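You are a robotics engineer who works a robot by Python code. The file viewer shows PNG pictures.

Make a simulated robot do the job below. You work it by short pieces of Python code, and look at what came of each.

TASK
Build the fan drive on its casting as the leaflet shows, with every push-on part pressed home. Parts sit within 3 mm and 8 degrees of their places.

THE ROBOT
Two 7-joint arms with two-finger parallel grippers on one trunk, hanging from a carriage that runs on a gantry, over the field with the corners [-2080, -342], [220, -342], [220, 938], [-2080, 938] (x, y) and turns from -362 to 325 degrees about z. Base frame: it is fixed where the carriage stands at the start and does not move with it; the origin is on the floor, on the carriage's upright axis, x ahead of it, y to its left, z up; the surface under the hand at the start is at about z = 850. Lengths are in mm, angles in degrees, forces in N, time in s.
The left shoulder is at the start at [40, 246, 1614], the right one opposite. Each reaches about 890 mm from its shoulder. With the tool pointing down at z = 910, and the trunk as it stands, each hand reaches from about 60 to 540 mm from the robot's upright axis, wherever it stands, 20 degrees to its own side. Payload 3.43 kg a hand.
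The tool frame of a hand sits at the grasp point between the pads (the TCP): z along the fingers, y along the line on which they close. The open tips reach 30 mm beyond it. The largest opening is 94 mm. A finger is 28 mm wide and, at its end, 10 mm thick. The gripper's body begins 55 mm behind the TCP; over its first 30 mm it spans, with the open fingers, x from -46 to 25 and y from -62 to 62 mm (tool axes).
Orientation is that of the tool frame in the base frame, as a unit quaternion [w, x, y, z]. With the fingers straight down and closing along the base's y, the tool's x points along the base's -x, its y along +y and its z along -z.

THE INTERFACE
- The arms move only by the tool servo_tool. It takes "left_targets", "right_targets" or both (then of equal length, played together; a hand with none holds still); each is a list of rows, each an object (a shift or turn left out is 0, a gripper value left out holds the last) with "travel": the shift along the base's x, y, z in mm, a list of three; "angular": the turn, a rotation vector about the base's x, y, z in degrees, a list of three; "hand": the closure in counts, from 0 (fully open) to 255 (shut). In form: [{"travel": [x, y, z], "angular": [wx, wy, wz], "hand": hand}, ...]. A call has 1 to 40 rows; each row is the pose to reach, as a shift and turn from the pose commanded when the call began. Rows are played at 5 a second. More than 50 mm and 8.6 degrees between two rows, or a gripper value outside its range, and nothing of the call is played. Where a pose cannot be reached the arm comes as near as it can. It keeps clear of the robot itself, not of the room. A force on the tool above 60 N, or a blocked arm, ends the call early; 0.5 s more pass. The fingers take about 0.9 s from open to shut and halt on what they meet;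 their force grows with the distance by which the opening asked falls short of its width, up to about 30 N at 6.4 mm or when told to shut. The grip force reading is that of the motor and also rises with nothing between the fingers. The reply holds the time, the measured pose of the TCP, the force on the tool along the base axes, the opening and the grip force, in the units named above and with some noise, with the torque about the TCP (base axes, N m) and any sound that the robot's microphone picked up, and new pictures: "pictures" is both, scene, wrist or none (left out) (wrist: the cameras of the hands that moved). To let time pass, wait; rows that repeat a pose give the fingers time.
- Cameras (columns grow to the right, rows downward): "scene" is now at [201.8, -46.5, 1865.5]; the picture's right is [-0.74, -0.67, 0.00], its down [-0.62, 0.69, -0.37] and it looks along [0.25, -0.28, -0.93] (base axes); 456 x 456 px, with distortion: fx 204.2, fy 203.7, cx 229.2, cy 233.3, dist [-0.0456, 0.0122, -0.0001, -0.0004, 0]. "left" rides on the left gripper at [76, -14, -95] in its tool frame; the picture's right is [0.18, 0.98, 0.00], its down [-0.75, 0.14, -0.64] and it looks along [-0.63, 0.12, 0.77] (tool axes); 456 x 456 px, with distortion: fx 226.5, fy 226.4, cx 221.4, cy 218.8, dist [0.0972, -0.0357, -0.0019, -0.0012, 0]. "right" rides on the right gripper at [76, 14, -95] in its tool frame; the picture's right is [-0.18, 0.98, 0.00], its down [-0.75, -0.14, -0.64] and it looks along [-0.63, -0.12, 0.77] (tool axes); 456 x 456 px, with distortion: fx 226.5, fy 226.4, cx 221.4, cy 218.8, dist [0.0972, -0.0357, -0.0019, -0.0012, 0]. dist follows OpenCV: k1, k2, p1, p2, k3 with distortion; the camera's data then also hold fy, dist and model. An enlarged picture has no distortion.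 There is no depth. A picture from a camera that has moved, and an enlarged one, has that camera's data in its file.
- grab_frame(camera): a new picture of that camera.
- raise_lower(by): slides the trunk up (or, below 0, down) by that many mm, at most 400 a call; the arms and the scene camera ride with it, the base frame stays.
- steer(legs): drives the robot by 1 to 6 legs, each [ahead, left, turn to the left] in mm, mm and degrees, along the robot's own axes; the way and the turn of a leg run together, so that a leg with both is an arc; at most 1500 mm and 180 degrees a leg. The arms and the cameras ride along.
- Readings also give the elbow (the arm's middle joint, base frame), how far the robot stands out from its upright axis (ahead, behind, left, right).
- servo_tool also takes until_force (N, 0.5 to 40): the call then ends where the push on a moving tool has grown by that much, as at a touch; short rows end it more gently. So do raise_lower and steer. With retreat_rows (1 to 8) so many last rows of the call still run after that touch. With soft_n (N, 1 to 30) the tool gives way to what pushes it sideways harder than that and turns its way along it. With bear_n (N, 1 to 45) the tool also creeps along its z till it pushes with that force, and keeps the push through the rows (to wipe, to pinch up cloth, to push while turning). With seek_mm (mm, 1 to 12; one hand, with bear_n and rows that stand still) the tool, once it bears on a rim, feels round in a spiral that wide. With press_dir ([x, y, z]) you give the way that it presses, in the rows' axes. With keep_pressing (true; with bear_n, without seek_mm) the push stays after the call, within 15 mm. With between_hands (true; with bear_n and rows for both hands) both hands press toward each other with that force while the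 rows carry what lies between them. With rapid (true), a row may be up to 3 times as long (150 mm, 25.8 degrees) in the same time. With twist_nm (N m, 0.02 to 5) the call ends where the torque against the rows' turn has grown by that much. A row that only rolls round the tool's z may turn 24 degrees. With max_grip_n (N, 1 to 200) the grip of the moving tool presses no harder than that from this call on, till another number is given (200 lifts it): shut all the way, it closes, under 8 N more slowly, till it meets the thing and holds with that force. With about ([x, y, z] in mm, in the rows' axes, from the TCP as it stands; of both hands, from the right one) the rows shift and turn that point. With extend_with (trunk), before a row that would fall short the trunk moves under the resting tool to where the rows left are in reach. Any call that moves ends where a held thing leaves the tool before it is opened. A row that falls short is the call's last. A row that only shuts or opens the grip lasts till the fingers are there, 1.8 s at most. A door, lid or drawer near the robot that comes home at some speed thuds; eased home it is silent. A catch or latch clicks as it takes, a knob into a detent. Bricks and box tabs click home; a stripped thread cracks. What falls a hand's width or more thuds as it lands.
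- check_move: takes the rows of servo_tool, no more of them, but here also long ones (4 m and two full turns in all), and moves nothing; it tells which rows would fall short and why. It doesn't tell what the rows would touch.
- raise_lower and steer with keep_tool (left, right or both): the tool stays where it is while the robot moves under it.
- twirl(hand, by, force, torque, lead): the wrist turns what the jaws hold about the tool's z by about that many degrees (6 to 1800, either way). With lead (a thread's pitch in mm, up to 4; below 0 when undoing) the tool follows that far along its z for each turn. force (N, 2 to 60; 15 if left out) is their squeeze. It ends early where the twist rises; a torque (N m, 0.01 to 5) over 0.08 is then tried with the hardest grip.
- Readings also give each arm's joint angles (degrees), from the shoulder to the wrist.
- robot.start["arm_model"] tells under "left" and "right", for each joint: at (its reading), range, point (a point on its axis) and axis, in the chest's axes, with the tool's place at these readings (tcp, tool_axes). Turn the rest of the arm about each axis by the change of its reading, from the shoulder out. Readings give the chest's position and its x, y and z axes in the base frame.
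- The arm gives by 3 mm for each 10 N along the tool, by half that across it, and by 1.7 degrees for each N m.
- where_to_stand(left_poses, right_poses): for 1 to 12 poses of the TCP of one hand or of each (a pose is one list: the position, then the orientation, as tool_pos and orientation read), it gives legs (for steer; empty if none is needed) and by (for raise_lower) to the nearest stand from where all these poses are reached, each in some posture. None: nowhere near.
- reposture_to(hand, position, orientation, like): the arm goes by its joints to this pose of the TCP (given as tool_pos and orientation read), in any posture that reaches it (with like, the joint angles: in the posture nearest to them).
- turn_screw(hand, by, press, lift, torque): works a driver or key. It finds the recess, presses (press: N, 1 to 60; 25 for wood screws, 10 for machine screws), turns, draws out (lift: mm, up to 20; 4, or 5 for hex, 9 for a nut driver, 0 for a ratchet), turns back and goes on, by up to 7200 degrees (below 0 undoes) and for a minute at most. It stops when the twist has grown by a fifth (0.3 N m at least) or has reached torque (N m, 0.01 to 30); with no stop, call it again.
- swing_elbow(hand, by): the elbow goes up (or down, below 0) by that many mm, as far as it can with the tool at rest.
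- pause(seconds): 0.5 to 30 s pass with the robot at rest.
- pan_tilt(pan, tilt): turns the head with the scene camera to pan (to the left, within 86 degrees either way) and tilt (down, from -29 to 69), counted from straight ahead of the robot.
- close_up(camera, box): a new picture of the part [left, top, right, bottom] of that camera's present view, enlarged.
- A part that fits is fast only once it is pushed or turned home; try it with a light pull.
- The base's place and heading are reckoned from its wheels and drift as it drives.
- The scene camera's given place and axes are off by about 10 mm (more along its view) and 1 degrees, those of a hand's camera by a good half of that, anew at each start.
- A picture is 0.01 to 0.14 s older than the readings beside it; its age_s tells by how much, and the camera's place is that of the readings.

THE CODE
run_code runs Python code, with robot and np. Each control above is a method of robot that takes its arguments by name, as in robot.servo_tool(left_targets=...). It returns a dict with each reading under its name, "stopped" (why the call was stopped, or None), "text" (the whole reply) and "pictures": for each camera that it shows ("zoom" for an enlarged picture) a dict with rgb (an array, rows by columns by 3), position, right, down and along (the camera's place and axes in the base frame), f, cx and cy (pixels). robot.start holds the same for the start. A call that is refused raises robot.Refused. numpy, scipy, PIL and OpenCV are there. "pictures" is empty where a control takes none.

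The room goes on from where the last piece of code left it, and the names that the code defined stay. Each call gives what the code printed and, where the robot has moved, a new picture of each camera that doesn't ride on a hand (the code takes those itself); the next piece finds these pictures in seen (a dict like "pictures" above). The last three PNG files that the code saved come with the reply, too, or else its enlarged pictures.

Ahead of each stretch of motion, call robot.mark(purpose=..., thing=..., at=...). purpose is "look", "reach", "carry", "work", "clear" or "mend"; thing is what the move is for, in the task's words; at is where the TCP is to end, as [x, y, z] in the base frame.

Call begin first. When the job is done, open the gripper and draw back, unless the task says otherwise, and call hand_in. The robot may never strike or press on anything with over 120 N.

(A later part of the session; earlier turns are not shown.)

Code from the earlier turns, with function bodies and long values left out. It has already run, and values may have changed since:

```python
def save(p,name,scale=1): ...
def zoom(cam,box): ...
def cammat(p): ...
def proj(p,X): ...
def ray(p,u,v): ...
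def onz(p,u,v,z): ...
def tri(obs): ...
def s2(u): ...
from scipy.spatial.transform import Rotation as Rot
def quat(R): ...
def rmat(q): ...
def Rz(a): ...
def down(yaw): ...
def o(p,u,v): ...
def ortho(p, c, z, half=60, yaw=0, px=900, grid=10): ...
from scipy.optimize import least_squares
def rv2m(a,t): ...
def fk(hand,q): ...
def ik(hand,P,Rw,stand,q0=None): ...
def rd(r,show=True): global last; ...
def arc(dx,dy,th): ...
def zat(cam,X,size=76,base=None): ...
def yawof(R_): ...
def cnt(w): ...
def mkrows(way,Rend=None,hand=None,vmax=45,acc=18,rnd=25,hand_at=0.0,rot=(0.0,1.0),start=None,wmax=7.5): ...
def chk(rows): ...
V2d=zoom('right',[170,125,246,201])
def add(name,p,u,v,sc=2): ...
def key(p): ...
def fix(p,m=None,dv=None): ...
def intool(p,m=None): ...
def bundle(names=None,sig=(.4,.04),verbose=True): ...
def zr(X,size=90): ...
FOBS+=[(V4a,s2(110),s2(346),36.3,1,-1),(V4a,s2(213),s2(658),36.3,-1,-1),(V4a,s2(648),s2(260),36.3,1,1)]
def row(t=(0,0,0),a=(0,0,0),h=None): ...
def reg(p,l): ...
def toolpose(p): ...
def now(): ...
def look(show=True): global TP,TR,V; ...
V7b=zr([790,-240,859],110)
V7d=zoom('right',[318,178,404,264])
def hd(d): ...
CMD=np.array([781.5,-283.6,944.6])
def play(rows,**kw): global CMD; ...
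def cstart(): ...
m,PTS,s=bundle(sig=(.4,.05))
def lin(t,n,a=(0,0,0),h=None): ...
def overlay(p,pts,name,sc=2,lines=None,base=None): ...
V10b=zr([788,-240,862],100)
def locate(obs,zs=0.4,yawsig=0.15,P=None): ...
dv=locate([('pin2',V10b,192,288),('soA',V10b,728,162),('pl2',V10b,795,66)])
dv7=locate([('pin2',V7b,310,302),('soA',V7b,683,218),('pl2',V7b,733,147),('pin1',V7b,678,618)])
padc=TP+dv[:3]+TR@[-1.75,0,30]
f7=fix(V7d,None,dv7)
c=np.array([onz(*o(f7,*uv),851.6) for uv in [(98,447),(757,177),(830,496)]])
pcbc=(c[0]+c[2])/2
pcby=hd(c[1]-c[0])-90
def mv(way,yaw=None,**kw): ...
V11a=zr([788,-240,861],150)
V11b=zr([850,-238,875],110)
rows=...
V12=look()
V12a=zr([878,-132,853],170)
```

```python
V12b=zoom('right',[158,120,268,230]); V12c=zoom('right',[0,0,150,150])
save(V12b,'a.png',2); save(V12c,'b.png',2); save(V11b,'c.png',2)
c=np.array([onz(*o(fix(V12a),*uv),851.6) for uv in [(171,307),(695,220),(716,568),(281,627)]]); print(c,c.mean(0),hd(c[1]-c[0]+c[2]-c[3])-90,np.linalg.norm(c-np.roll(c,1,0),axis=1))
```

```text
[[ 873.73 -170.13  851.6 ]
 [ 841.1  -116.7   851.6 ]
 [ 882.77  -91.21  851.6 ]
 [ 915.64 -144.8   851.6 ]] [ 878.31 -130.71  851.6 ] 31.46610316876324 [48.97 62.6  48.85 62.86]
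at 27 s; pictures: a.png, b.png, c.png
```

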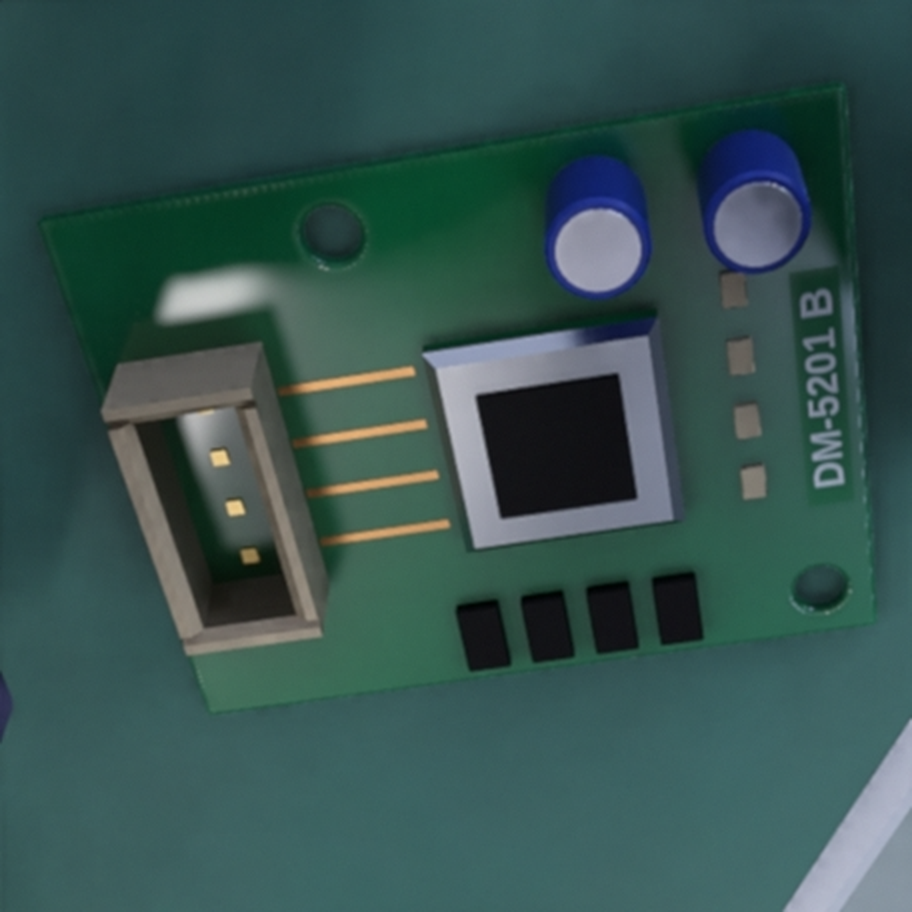

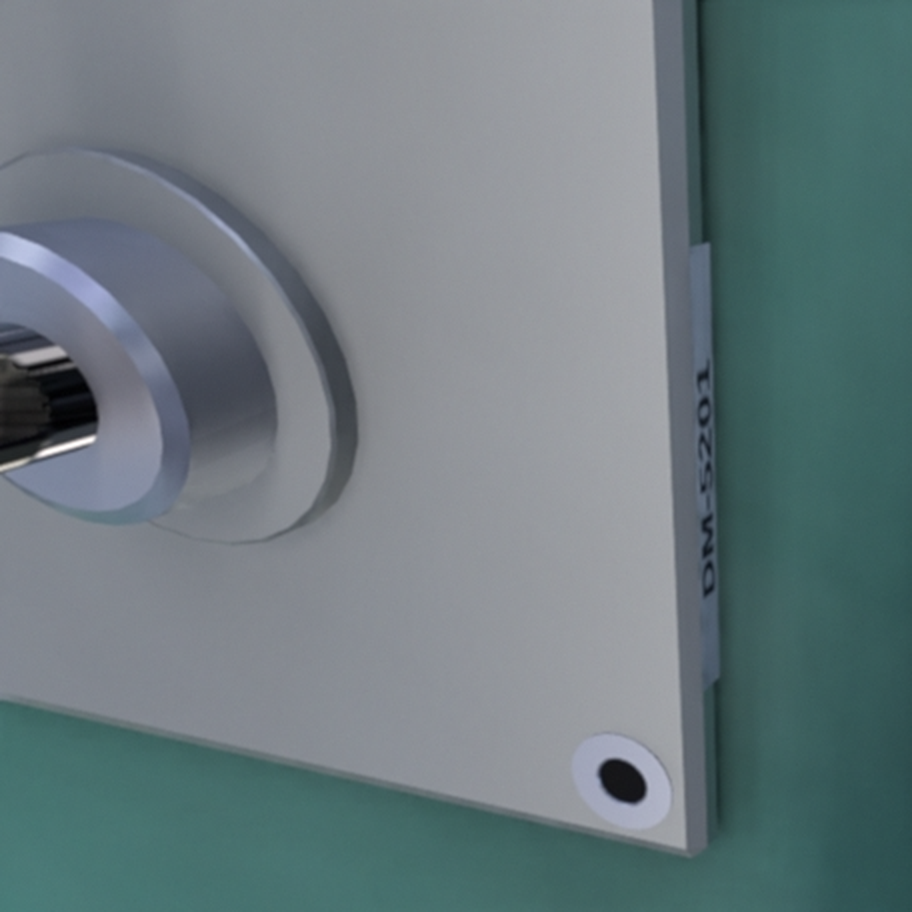

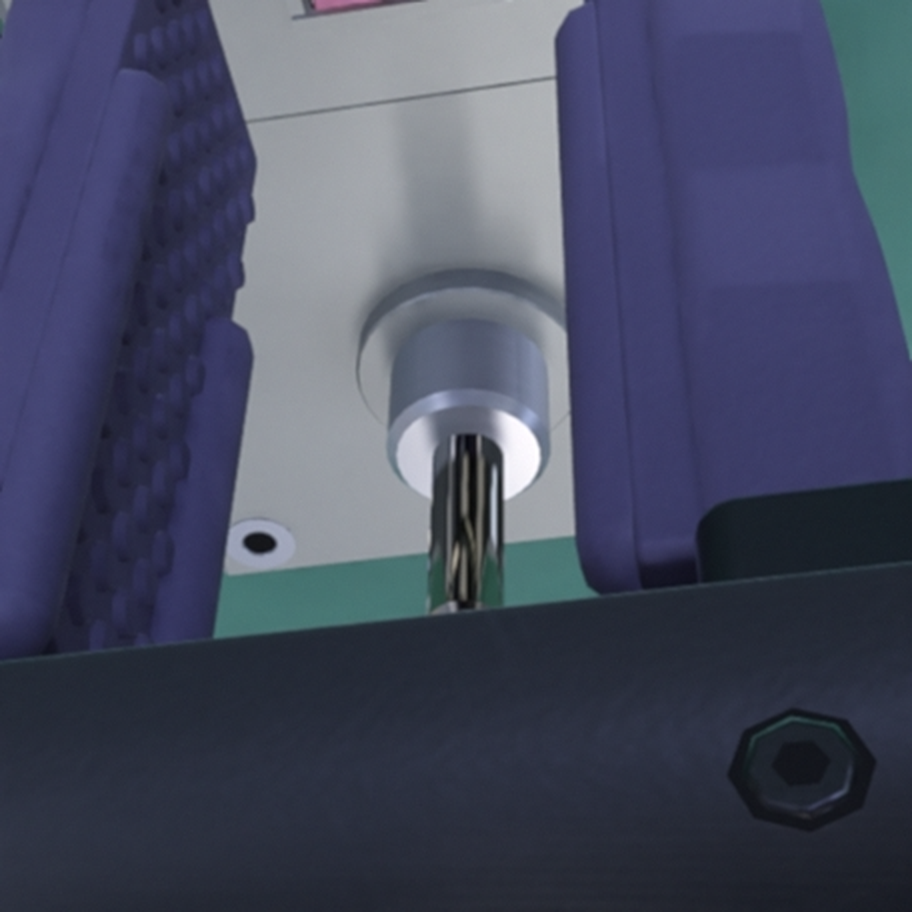

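```python
for n,a,b in [('b1',(98,447),(41,226)),('b2',(757,177),(845,91)),('b3',(830,496),(876,623)),('h2',(334,388),(333,236)),('h1',(777,488),(821,588)),('ic1',(471,457),(476,394)),('ic2',(592,408),(618,374)),('ic3',(615,484),(637,499)),('ic4',(499,527),(503,518)),('hd1',(188,569),(103,413)),('hd2',(305,519),(252,390)),('hd3',(363,657),(322,637)),('cp1',(593,358),(598,249)),('cp2',(728,304),(757,224))]:
    add(n,V7d,*a); add(n,V12b,*b)
add('scr1',V12c,623,781)
rows=[row((-0.6,1.3,-4)),row((-1.0,2.6,-8))]+[row((-1.0,2.6,-8-0.9*i)) for i in range(1,11)]
r=play(rows,until_force=2.5)
if r['stopped'] and r['right_tool_pos'][2]<882:
    r=play([row(h=255)],max_grip_n=20)
V13=look(); V13b=zr(TP-[0,0,28],125); save(V13b,'a.png',2)
```

```text
t 29.0 pos [876.8, -128.6, 880.5] yaw 31.47 zax [-0.0014, -0.0025, -1.0] F [0.6, 0.5, -0.1] T [0.0, -0.02, -0.04] w 80.1 g 0.0 stop stopped in row 9 (right hand): the force on the tool changed by as much as was asked; the commanded pose now lies on the row's line, as far along as the tool got
   q [18.2, 15.2, 30.3, 73.0, 26.8, -97.2, -63.5] el [525.8, -60.1, 1060.3] chest [217.3, 169.3, 1358.3]
   extra {"right joints allow a turn about the tool's z of": [290.0, -200.0], 'stopped in row 9 (right hand)': "the force on the tool changed by as much as was asked; the commanded pose now lies on the row's line, as far along as the tool got"}
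   meas-cmd [-0.9 -1.5  0. ]
t 30.2 pos [876.8, -128.5, 880.5] yaw 31.10 zax [-0.0019, -0.0005, -1.0] F [-1.0, -0.6, -0.1] T [0.0, 0.03, 0.01] w 62.9 g 16.9 stop None
   q [18.2, 15.3, 30.3, 73.0, 26.9, -97.2, -63.2] el [525.8, -60.1, 1060.3] chest [217.3, 169.4, 1358.3]
   extra {'left_mean force': [-0.06, -0.11, 0.12], 'right_mean force': [-0.01, -0.01, 0.06], "right joints allow a turn about the tool's z of": [290.0, -200.0]}
   meas-cmd [-0.9 -1.4  0. ]
   cam-reading [-0.84 -2.28 -0.68]
at 30 s; pictures: scene, a.png
```

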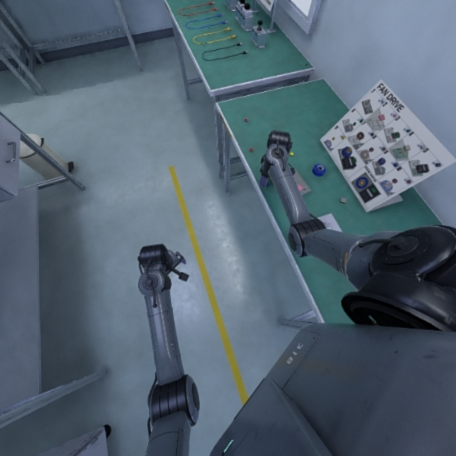

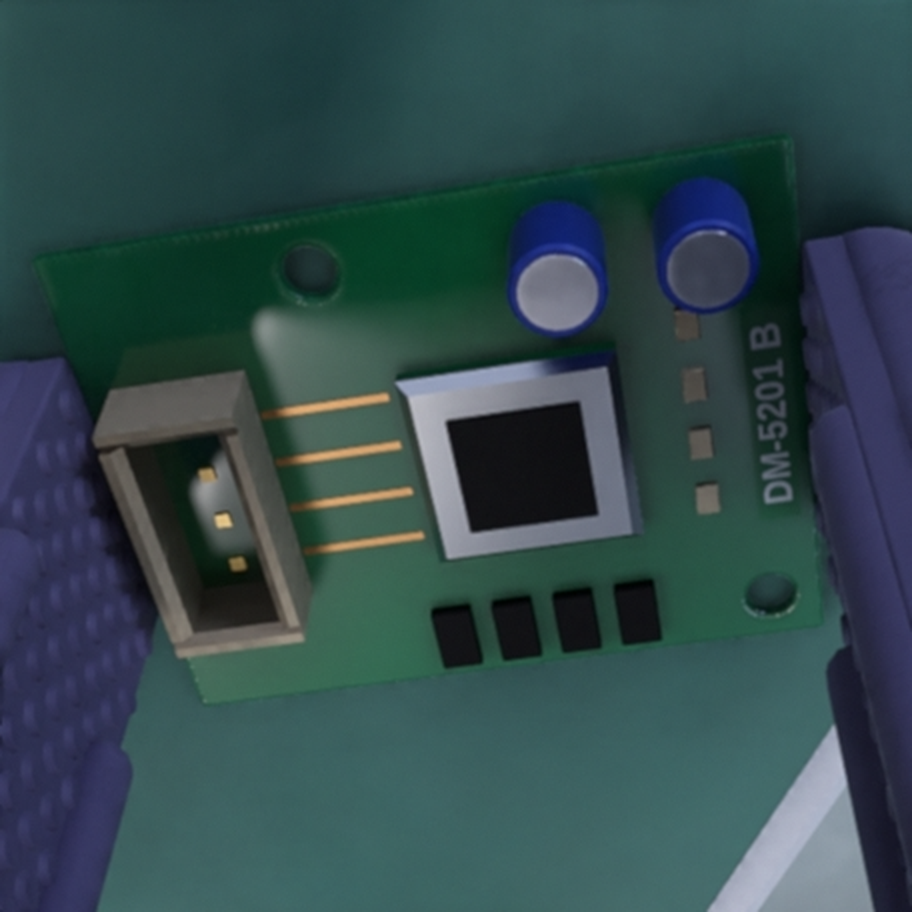

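```python
FOBS+=[(V12a,s2(72),s2(441),80.1,1,-1),(V12a,s2(152),s2(622),80.1,-1,-1),(V12a,s2(767),s2(331),80.1,1,1)]
m,PTS,s=bundle(sig=(.4,.05)); MNT=m
for n in ['pad1','pad3','pin1','pin2','soA','soB','pl1','pl2','cs1','cs2','shaft','scr1','b1','b2','b3','h1','h2','ic1','ic2','ic3','ic4','hd1','hd2','hd3','cp1','cp2']: print(n,PTS[n])
for z in (28.4,30.5):
    hb={n:onz(*o(intool(V13b),*uv),z) for n,uv in dict(b1=(36,265),b2=(794,144),b3=(824,625),b4=(205,705),h2=(310,274),h1=(771,595)).items()}
    print(z,hb,np.linalg.norm(hb['h1']-hb['h2']))
print(np.linalg.norm(PTS['pin1']-PTS['pin2']),np.linalg.norm(PTS['h1']-PTS['h2']))
```

```text
dr [ 0.42 -0.6  -1.01] [0.08 0.1  0.08] dt [ 1.12  6.52 -6.  ] [0.38 0.27 0.59] a,g,z [13.73  0.73 30.02] rms 0.6175992803253978
  view [ 214.9 -248.9 1245.2] [-0.57  2.2   0.44  0.23 -0.1  -0.13]
  view [ 396.7 -430.   974.6] [-0.04 -0.44  0.16 -0.   -0.    0.  ]
  view [ 397.5 -432.7  982.8] [ 0.5   0.18  0.12  0.   -0.01  0.  ]
  view [ 408.1 -439.7 1041.8] [-0.45  0.34 -0.37  0.    0.02 -0.03]
  view [ 408.5 -442.5 1294.4] [ 0.02 -0.13  0.05 -0.01 -0.01  0.03]
  view [ 522.    51.8 1244.3] [-0.15  0.48  0.05  0.02 -0.    0.01]
  view [ 702.7 -284.3 1040.2] [ 0.23  0.25 -0.09 -0.01  0.    0.03]
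  view [ 707.5 -234.  1012.9] [ 0.46 -0.52 -0.5  -0.   -0.01  0.01]
  view [ 708.5 -238.   993.6] [-1.28  0.25  0.58  0.    0.01 -0.01]
  view [ 807.5 -161.3  988. ] [ 0.08 -0.12  0.04  0.   -0.   -0.02]
pad1 [ 470.01 -424.82  851.04]
pad3 [ 480.94 -392.6   850.57]
pin1 [ 806.84 -215.95  865.73]
pin2 [ 771.55 -256.98  866.2 ]
soA [ 767.08 -221.08  859.57]
soB [ 774.01 -274.96  859.64]
pl1 [ 769.76 -280.38  856.86]
pl2 [ 761.55 -216.72  856.76]
cs1 [ 763.76 -286.82  853.98]
cs2 [ 754.3  -212.02  853.63]
shaft [ 852.46 -237.59  895.71]
scr1 [ 875.61 -202.36  854.86]
b1 [ 874.93 -170.31  849.53]
b2 [ 841.56 -116.36  850.31]
b3 [883.64 -90.75 850.18]
h1 [881.76 -97.47 850.79]
h2 [ 866.72 -148.59  850.4 ]
ic1 [ 873.75 -133.71  853.72]
ic2 [ 867.84 -123.52  853.39]
ic3 [ 877.82 -117.5   853.88]
ic4 [ 883.77 -127.37  853.87]
hd1 [ 884.04 -161.58  858.61]
hd2 [ 877.96 -151.07  857.95]
hd3 [ 898.53 -138.61  858.2 ]
cp1 [ 856.49 -130.38  858.94]
cp2 [ 850.21 -120.2   859.07]
28.4 {'b1': array([ 23.12, -31.03,  28.4 ]), 'b2': array([22.99, 31.92, 28.4 ]), 'b3': array([-25.62,  31.68,  28.4 ]), 'b4': array([-25.65, -31.17,  28.4 ]), 'h2': array([18.56, -8.68, 28.4 ]), 'h1': array([-21.12,  26.84,  28.4 ])} 53.26347332898624
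30.5 {'b1': array([ 22.24, -31.86,  30.5 ]), 'b2': array([22.11, 32.1 , 30.5 ]), 'b3': array([-27.29,  31.87,  30.5 ]), 'b4': array([-27.32, -32.01,  30.5 ]), 'h2': array([17.61, -9.16, 30.5 ]), 'h1': array([-22.72,  26.94,  30.5 ])} 54.126539217833
54.11615956101183 53.28906802282755
at 30 s; pictures: none, as the robot has not moved
```

```python
robot.mark(purpose='carry',thing='circuit board',at=[788.5,-245.8,891])
rows=mv([[875,-129,932],[800,-215,932],[789,-243,915],[789,-243,902]],7.3,rot=(.15,.8),acc=12,rnd=30); chk(rows)
r=play(rows); V14=look()
V14a=zr([783,-246,862],175); V14b=zr(TP-[0,0,28],125); save(V14a,'a.png',2); save(V14b,'b.png',2)
```

```text
9 rows: every row is in reach
t 32.4 pos [787.8, -245.4, 900.7] yaw 7.45 zax [-0.0041, 0.0017, -1.0] F [-0.9, 0.4, -0.1] T [0.0, 0.02, 0.02] w 62.9 g 17.5 stop None
   q [5.5, 16.4, 43.7, 86.5, 33.6, -104.7, -58.0] el [466.7, -104.4, 1041.7] chest [217.2, 169.4, 1358.3]
   extra {"right joints allow a turn about the tool's z of": [20.0, -190.0]}
   meas-cmd [-1.2 -2.4 -1.3]
   cam-reading [-1.32  0.49 -1.12]
at 32 s; pictures: scene, a.png, b.png
```

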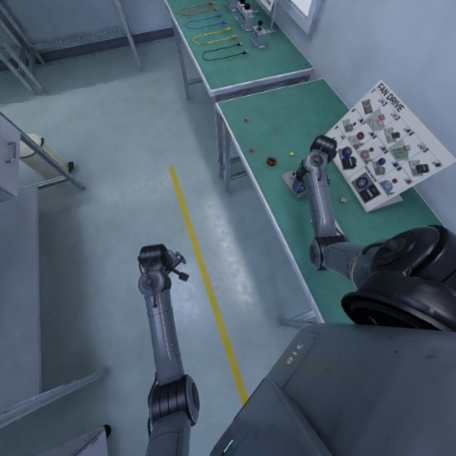

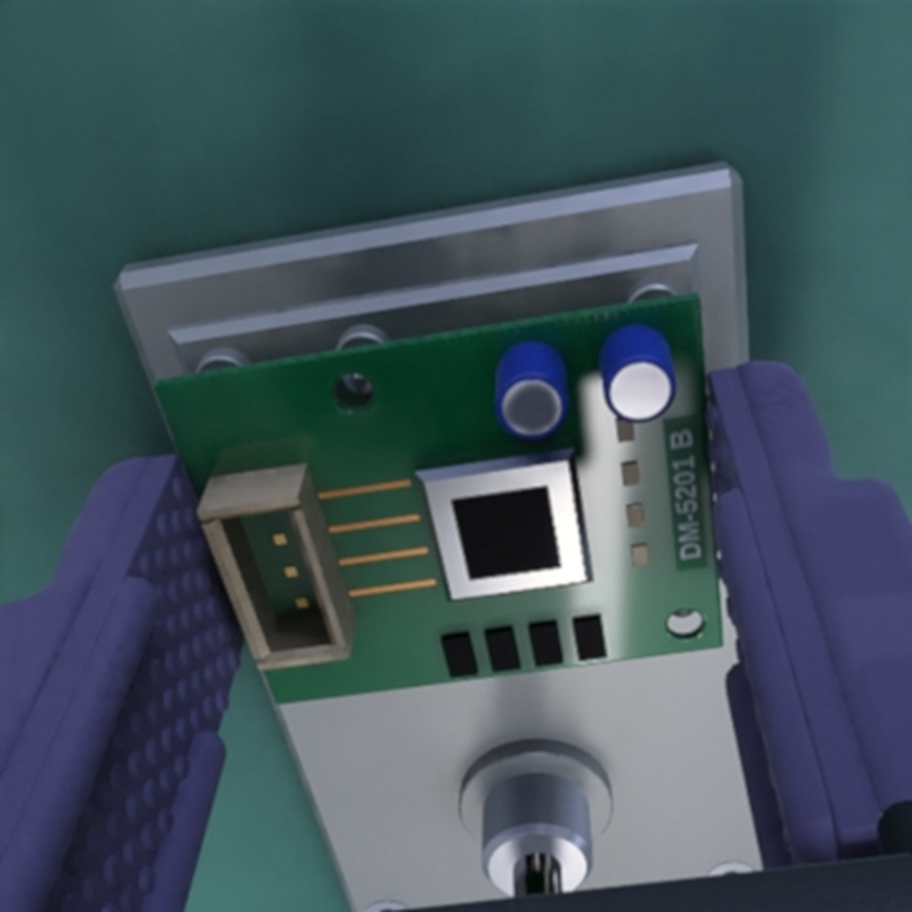

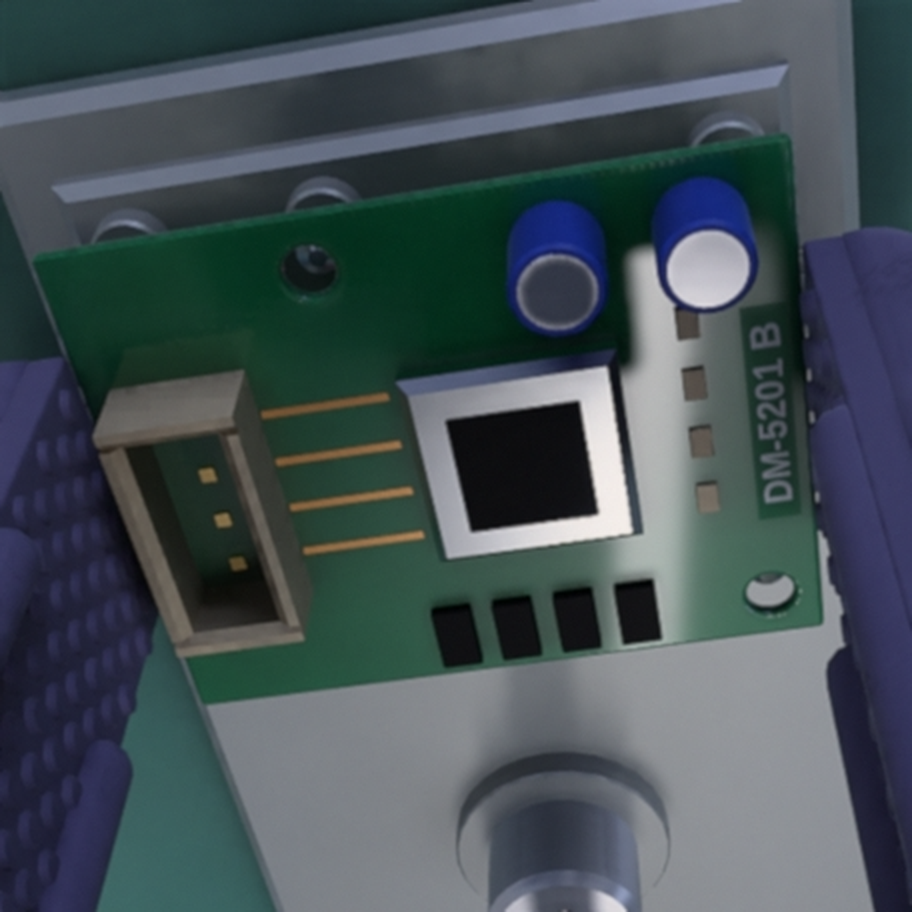

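```python
dv=locate([('pin2',V14b,316,258),('pl1',V14b,65,204),('pl2',V14b,779,86),('cs1',V14a,121,290),('cs2',V14a,730,186)])
for z in (28.4,29.5):
  for h,p,uv in [('h1','pin1',(771,595)),('h2','pin2',(310,273))]:
    X=TP+dv[:3]+Rz(dv[5])@TR@onz(*o(intool(V14b),*uv),z); print(z,h,X,PTS[p]-X)
```

```text
view shift [-0.13 -0.38 -0.53 -0.01] -> tool [ 787.67 -245.78  900.17] res [-0.   0.1  0.9 -0.5 -1.2 -0.1  0.6 -0.1  0.   0.3 -1.3 -0.1]
28.4 h1 [ 805.1  -216.38  871.75] [ 1.74  0.43 -6.02]
28.4 h2 [ 770.24 -256.74  871.82] [ 1.31 -0.23 -5.63]
29.5 h1 [ 805.91 -216.21  870.65] [ 0.92  0.27 -4.92]
29.5 h2 [ 770.76 -256.92  870.72] [ 0.79 -0.05 -4.52]
at 32 s; pictures: none, as the robot has not moved
```

```python
rows=[row((0.9,0.0,-1))]+[row((0.9,0.0,-1-1.0*i)) for i in range(1,15)]
r=play(rows,until_force=5); V15=look()
V15a=zr([783,-246,862],175); V15b=zr(TP-[0,0,28],125); save(V15a,'a.png',2); save(V15b,'b.png',2)
```

```text
t 34.4 pos [790.1, -245.4, 897.2] yaw 7.45 zax [-0.0041, 0.0017, -1.0] F [-0.6, 0.5, 0.9] T [-0.02, 0.03, -0.02] w 62.9 g 17.2 stop stopped in row 8 (right hand): the force on the tool changed by as much as was asked; the commanded pose now lies on the row's line, as far along as the tool got
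   q [5.9, 16.4, 43.9, 85.8, 33.4, -104.1, -58.0] el [470.9, -103.5, 1040.0] chest [217.3, 169.4, 1358.3]
   extra {"right joints allow a turn about the tool's z of": [20.0, -190.0], 'stopped in row 8 (right hand)': "the force on the tool changed by as much as was asked; the commanded pose now lies on the row's line, as far along as the tool got"}
   meas-cmd [ 0.2 -2.4  0. ]
   cam-reading [-1.44 -1.38  0.33]
at 34 s; pictures: scene, a.png, b.png
```

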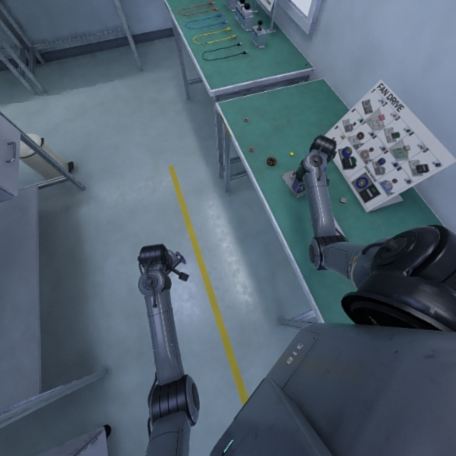

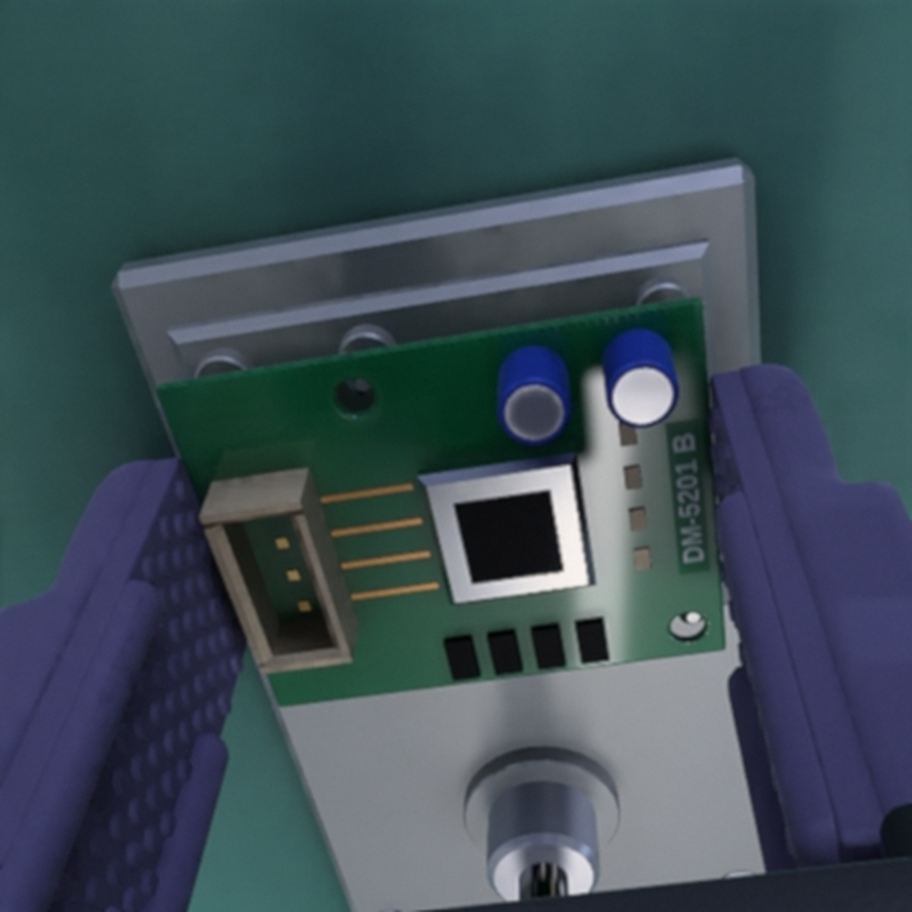

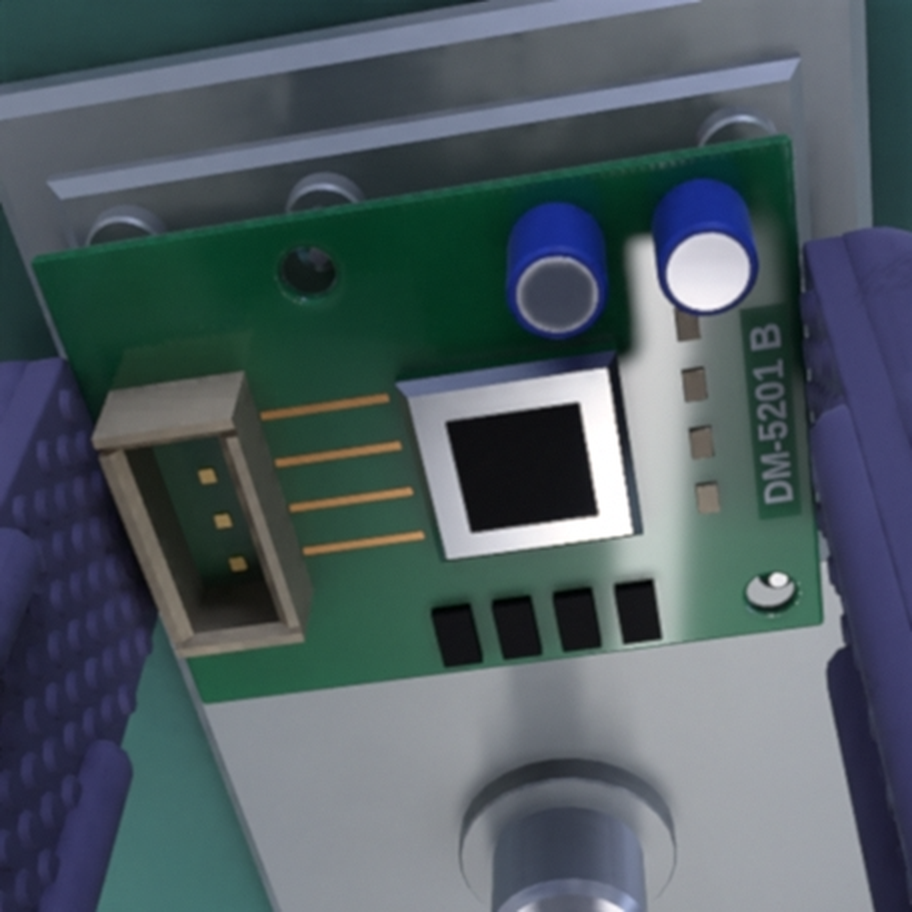

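```python
rows=[row((-0.4,0.6,-0.5),(0,0,.3))]+[row((-0.4,0.6,-0.5-0.8*i),(0,0,.3)) for i in range(1,14)]
r=play(rows,until_force=6,soft_n=1.5); V16=look()
V16a=zr([783,-246,862],175); V16b=zr(TP-[0,0,28],125); save(V16a,'a.png',2); save(V16b,'b.png',2)
```

```text
t 37.0 pos [788.9, -245.6, 891.3] yaw 7.45 zax [-0.0041, 0.0017, -1.0] F [0.2, -0.2, 0.9] T [-0.01, -0.02, 0.0] w 62.9 g 17.0 stop stopped in row 11 (right hand): the force on the tool changed by as much as was asked; the commanded pose now lies on the row's line, as far along as the tool got
   q [6.0, 15.9, 44.2, 85.3, 33.3, -103.1, -58.2] el [466.9, -101.9, 1041.8] chest [217.3, 169.4, 1358.3]
   extra {"right joints allow a turn about the tool's z of": [30.0, -190.0], 'stopped in row 11 (right hand)': "the force on the tool changed by as much as was asked; the commanded pose now lies on the row's line, as far along as the tool got"}
   meas-cmd [-0.6 -3.2  0. ]
   cam-reading [-0.88  0.16  1.65]
at 37 s; pictures: scene, a.png, b.png
```

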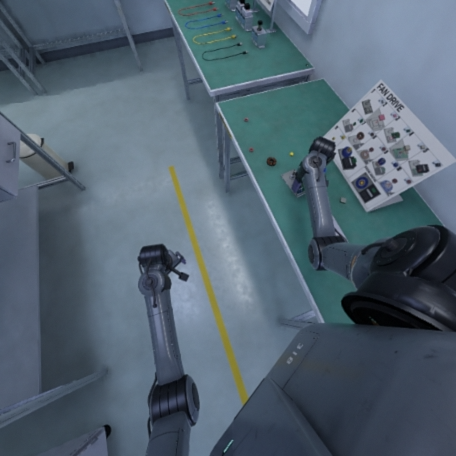

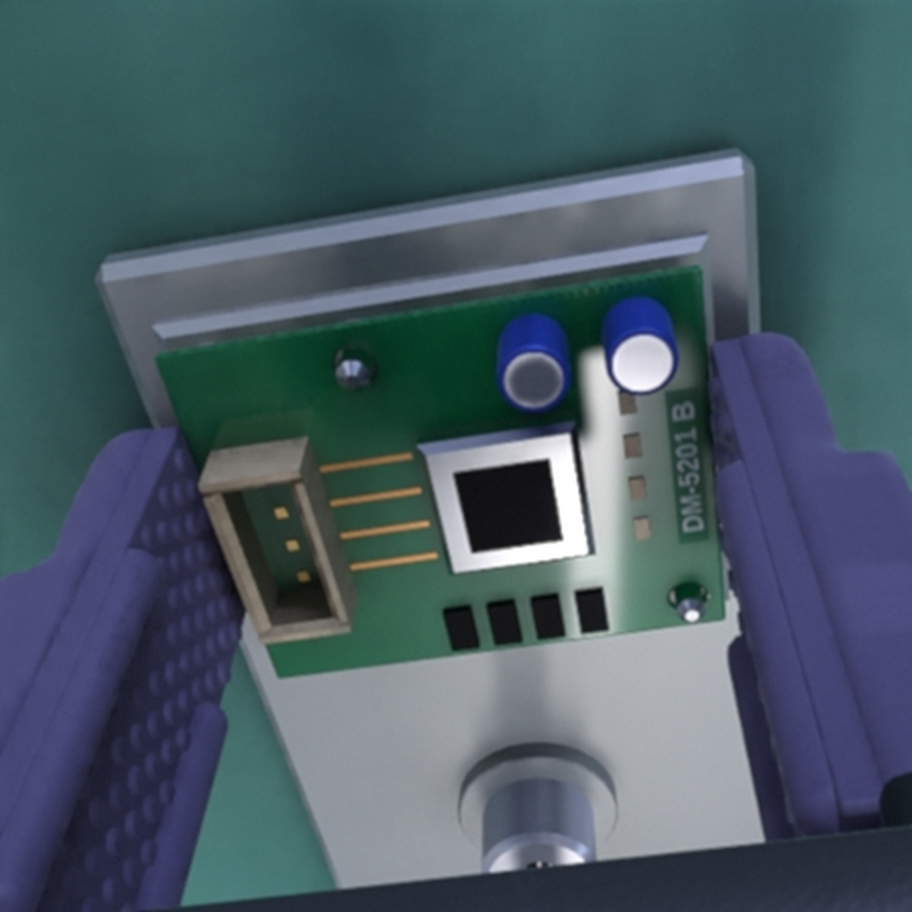

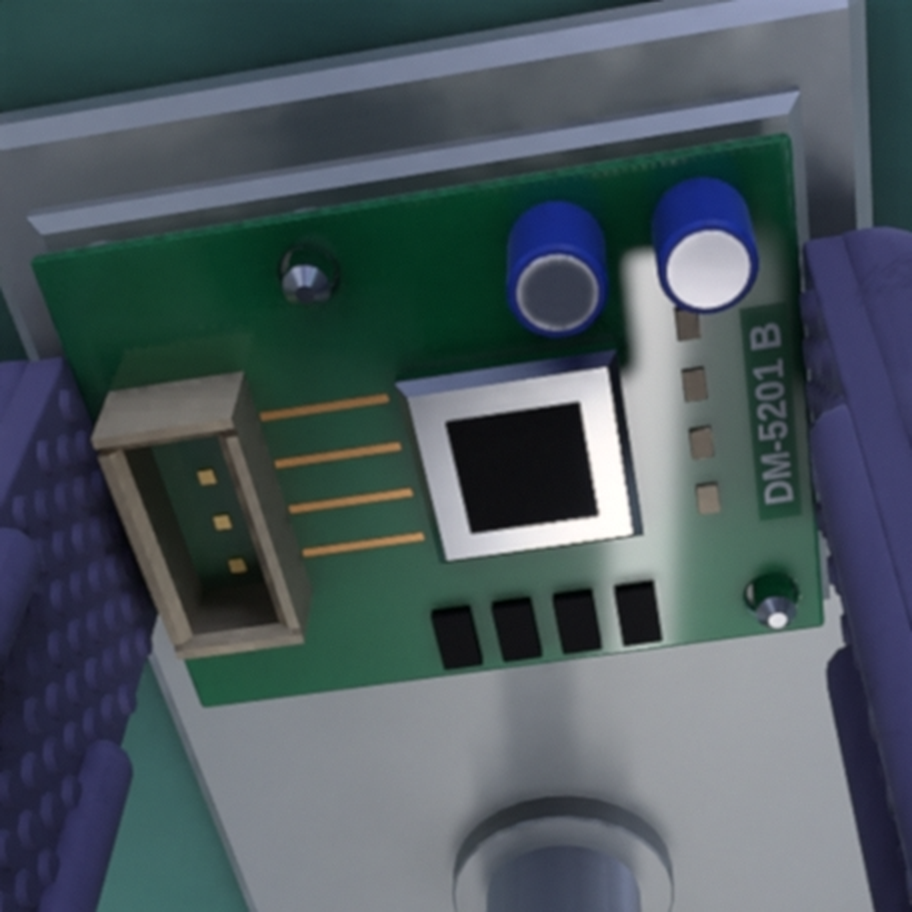

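```python
robot.mark(purpose='clear',thing='circuit board',at=[785,-252,920])
r=play([row(h=cnt(72))]+[row((0,0,3)),row((0,0,14)),row((-4,-8,30))]); V17=look()
V17a=zr([783,-246,862],160); V17b=zr([788,-246,864],105); save(V17a,'a.png',2); save(V17b,'b.png',2)
c=np.array([onz(*o(fix(V2d),*uv),859) for uv in [(464,601),(533,686),(438,744),(368,661)]]); print(c,c.mean(0),hd(c[1]-c[0]+c[2]-c[3]),np.linalg.norm(c-np.roll(c,1,0),axis=1))
print(onz(*o(fix(V2d),464,580),850))
```

```text
t 38.5 pos [785.1, -253.9, 920.2] yaw 7.45 zax [-0.0041, 0.0017, -1.0] F [-0.1, -0.2, 0.1] T [-0.01, -0.02, -0.02] w 71.9 g 0.0 stop None
   q [4.7, 17.9, 44.2, 88.8, 32.9, -107.8, -57.5] el [465.1, -113.6, 1046.4] chest [217.3, 169.5, 1358.3]
   extra {"right joints allow a turn about the tool's z of": [10.0, -180.0]}
   meas-cmd [-0.4 -3.5 -1.1]
   cam-reading [-0.46  0.16  0.59]
[[ 656.72 -392.57  859.  ]
 [ 670.7  -375.75  859.  ]
 [ 688.13 -389.88  859.  ]
 [ 673.99 -406.72  859.  ]] [ 672.39 -391.23  859.  ] 50.12372116212765 [22.33 21.87 22.43 21.99]
[ 657.55 -392.77  850.  ]
at 38 s; pictures: scene, a.png, b.png
```

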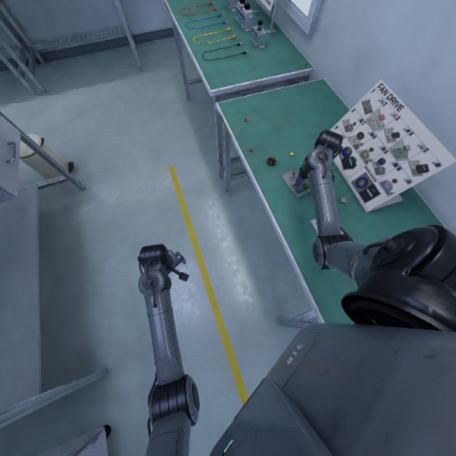

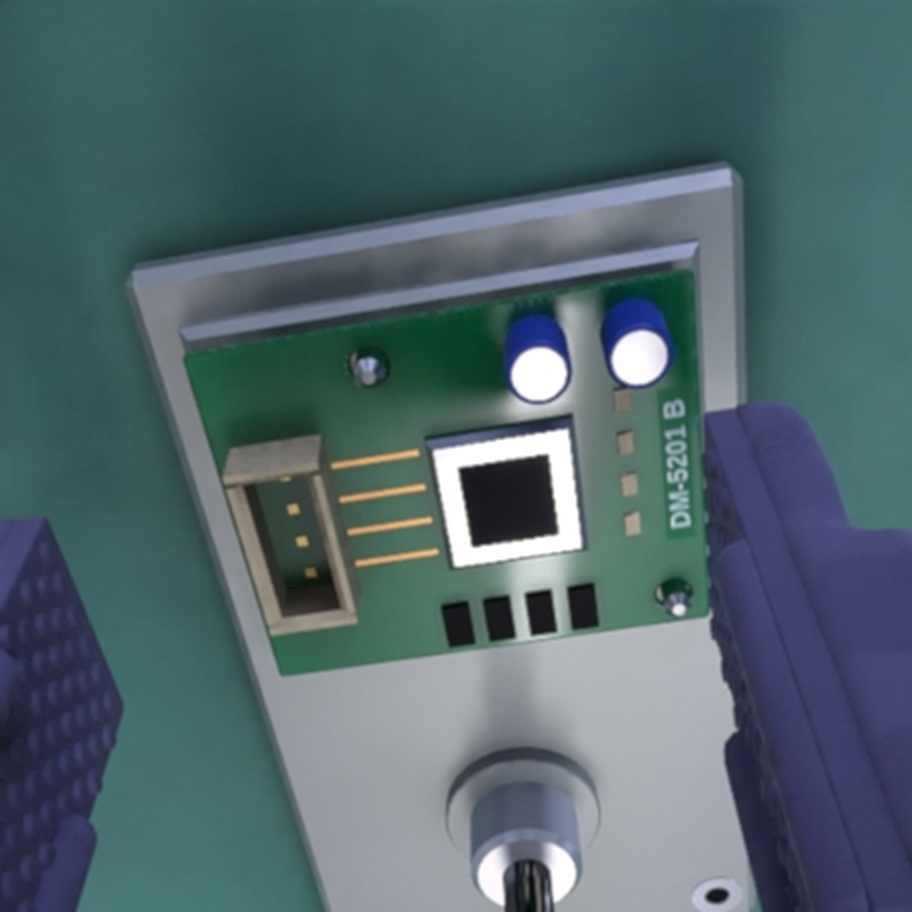

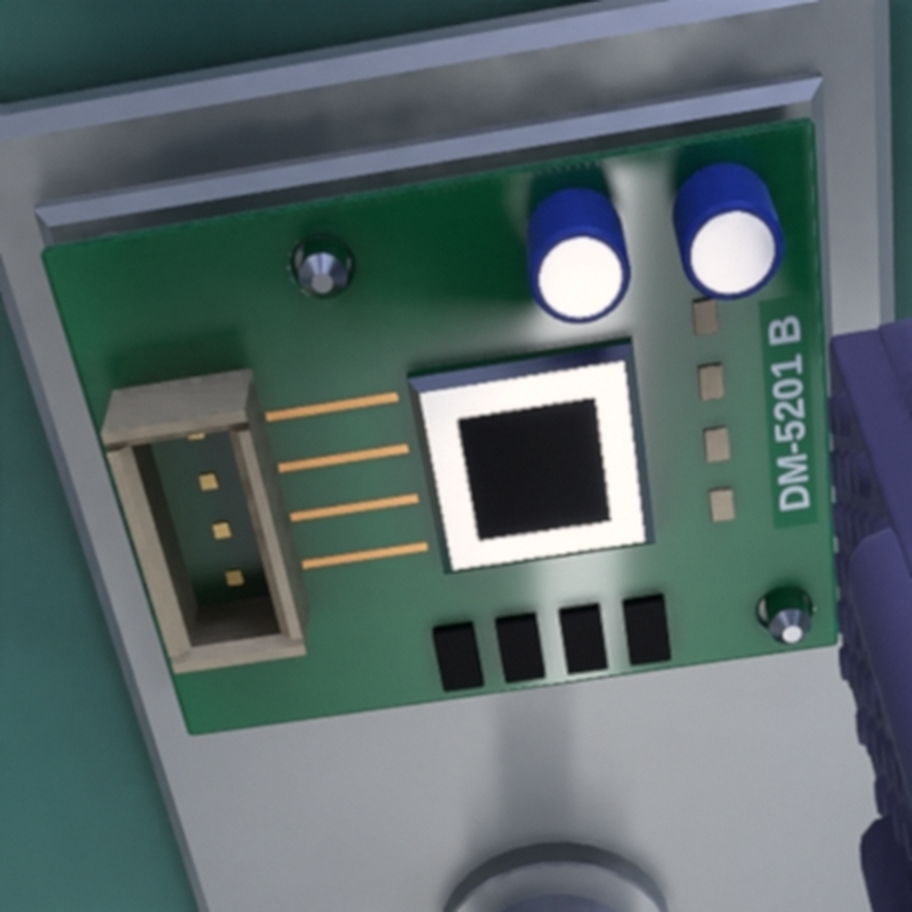

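```python
for n,uv in dict(pin2=(322,282),pin1=(792,634),pl1=(47,227),pl2=(812,98)).items(): add(n,V17b,*uv)
add('cs1',V17a,133,290); add('cs2',V17a,731,187); add('scr1',V17a,717,895)
for n,uv in dict(pin2=(305,292),pin1=(778,620),pl1=(40,235),pl2=(790,112)).items(): add(n,V16b,*uv)
add('cs1',V16a,102,283); add('cs2',V16a,742,175)
for n,uv in dict(pin2=(316,261),pin1=(778,579),pl1=(60,200),pl2=(791,79)).items(): add(n,V15b,*uv)
robot.mark(purpose='reach',thing='shield can',at=[672.4,-391.2,882.5])
rows=mv([[690,-372,930],[672.9,-388.7,915],[672.9,-388.7,897]],50,hand=cnt(38),rot=(0,.85),acc=14,rnd=30); chk(rows)
r=play(rows); V18=look()
V18a=zr([672.4,-391.2,857],100); save(V18a,'a.png',2)
```

```text
10 rows: every row is in reach
t 40.9 pos [670.4, -391.0, 897.4] yaw 50.21 zax [-0.0054, -0.0025, -1.0] F [-0.4, 0.9, 0.2] T [-0.03, 0.0, 0.02] w 37.9 g 0.1 stop None
   q [1.6, 14.5, 74.7, 88.3, 9.0, -103.0, -106.0] el [433.7, -119.4, 1037.5] chest [217.3, 169.3, 1358.3]
   extra {"right joints allow a turn about the tool's z of": [90.0, -130.0]}
   meas-cmd [-2.5 -2.3  0.4]
   cam-reading [-0.25  0.17  0.54]
at 41 s; pictures: scene, a.png
```

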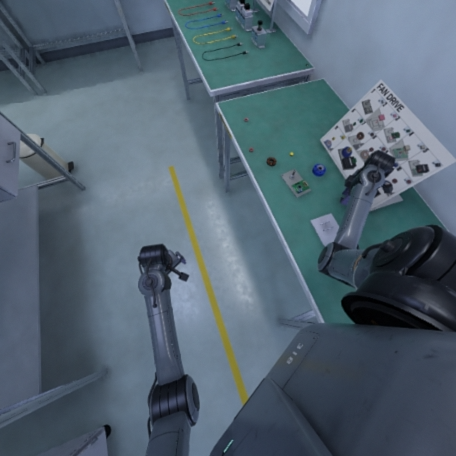

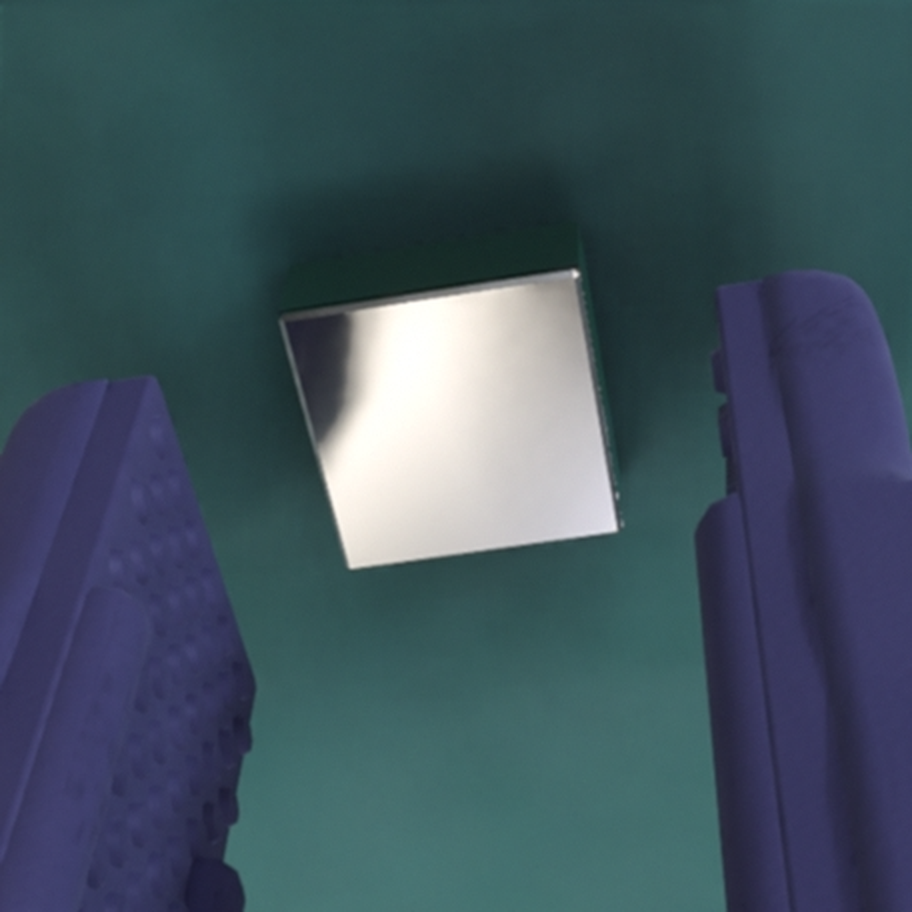

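```python
cu=[(278,319),(581,269),(623,531),(347,571)]
for n,a,b in zip(['can1','can2','can3','can4'],cu,[(368,661),(464,601),(533,686),(438,744)]): add(n,V18a,*a); add(n,V2d,*b)
m,PTS,s=bundle(sig=(.4,.05)); MNT=m
for n in ['pad1','pin1','pin2','soA','pl1','pl2','cs1','cs2','shaft','scr1','h1','h2','can1','can2','can3','can4']: print(n,PTS[n])
print(onz(*o(fix(V18a),580,223),850),onz(*o(fix(V18a),292,268),850))
for z in (858,859,860):
    c=np.array([onz(*o(fix(V18a),*uv),z) for uv in cu]); print(z,c[1],c.mean(0),hd(c[1]-c[0]+c[2]-c[3])-90,np.linalg.norm(c-np.roll(c,1,0),axis=1))
```

```text
dr [ 0.41 -0.44 -0.96] [0.08 0.09 0.08] dt [ 0.67  6.55 -6.14] [0.36 0.26 0.59] a,g,z [13.68  0.71 30.01] rms 0.6696744370634004
  view [ 214.9 -248.9 1245.2] [ 0.01  1.95  1.03  0.09 -0.06 -0.07]
  view [ 396.7 -430.   974.6] [-0.24 -0.69  0.17 -0.    0.    0.  ]
  view [ 397.5 -432.7  982.8] [ 0.25 -0.05  0.1  -0.   -0.    0.  ]
  view [ 408.1 -439.7 1041.8] [-0.92  0.18 -0.37  0.    0.02 -0.02]
  view [ 408.5 -442.5 1294.4] [ 0.03 -0.15 -0.36 -0.01  0.01 -0.01]
  view [ 522.    51.8 1244.3] [ 0.41  0.78  0.2   0.03 -0.03  0.05]
  view [ 610.9 -440.2  993.5] [ 0.82  0.65  0.43  0.   -0.01  0.  ]
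  view [ 702.7 -284.3 1040.2] [ 0.46  0.58 -0.   -0.    0.01  0.04]
  view [ 707.4 -250.4 1016.2] [ 0.19 -0.15  0.06  0.01 -0.01 -0.01]
  view [ 707.5 -234.  1012.9] [ 0.64 -0.29 -0.36 -0.   -0.01  0.01]
  view [ 708.5 -238.   993.6] [-1.17  0.5   0.77 -0.    0.01 -0.  ]
  view [ 710.7 -242.   988.3] [-0.08  0.07  0.08  0.    0.01  0.  ]
  view [ 711.5 -243.4  993. ] [-0.63 -0.71 -0.31 -0.   -0.   -0.  ]
  view [ 807.5 -161.3  988. ] [ 0.08 -0.13 -0.1   0.01 -0.   -0.03]
pad1 [ 468.86 -425.08  852.71]
pin1 [ 806.89 -215.79  866.03]
pin2 [ 771.62 -256.66  866.51]
soA [ 767.14 -220.87  859.97]
pl1 [ 769.69 -280.1   857.4 ]
pl2 [ 761.63 -216.43  857.04]
cs1 [ 763.83 -286.51  854.45]
cs2 [ 754.41 -211.87  854.17]
shaft [ 852.43 -237.42  895.81]
scr1 [ 875.53 -202.32  854.72]
h1 [881.63 -97.63 850.89]
h2 [ 866.63 -148.59  850.51]
can1 [ 672.43 -407.66  859.09]
can2 [ 654.89 -393.59  859.7 ]
can3 [ 669.44 -376.61  859.01]
can4 [ 686.66 -390.78  858.87]
[ 654.52 -393.9   850.  ] [ 671.52 -408.21  850.  ]
858 [ 654.49 -393.87  858.  ] [ 670.34 -392.59  858.  ] 50.399412544696276 [22.05 22.54 22.18 22.34]
859 [ 654.14 -394.18  859.  ] [ 669.88 -392.91  859.  ] 50.399412544696304 [21.89 22.38 22.02 22.19]
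860 [ 653.8  -394.48  860.  ] [ 669.42 -393.22  860.  ] 50.39941254469619 [21.74 22.22 21.86 22.03]
at 41 s; pictures: none, as the robot has not moved
```

```python
a=(0.12,-0.2,0.1)
print(Rot.from_rotvec(np.radians(a)).as_matrix()@TR[:,2]*1000)
rows=[row((-0.3,-1.2,-5),a),row((-0.6,-2.0,-10),a),row((-0.6,-2.0,-13.3),a),row((-0.6,-2.0,-14.3),a),row((-0.6,-2.0,-14.3),a,255)]
r=play(rows,max_grip_n=200); V19=look()
V19a=zr(TP-[0,0,28],100); save(V19a,'a.png',2)
```

```text
[   -1.94    -0.46 -1000.  ]
t 42.7 pos [671.9, -394.3, 883.1] yaw 50.21 zax [-0.0007, 0.0063, -1.0] F [0.2, 0.1, -0.5] T [-0.01, 0.01, -0.01] w 21.8 g 30.0 stop None
   q [2.2, 14.6, 75.6, 85.8, 8.6, -100.9, -106.6] el [438.7, -119.0, 1038.3] chest [217.3, 169.4, 1358.3]
   extra {"right joints allow a turn about the tool's z of": [100.0, -130.0]}
   meas-cmd [-0.4 -3.6  0.4]
   cam-reading [-0.91 -0.01  0.38]
at 43 s; pictures: scene, a.png
```

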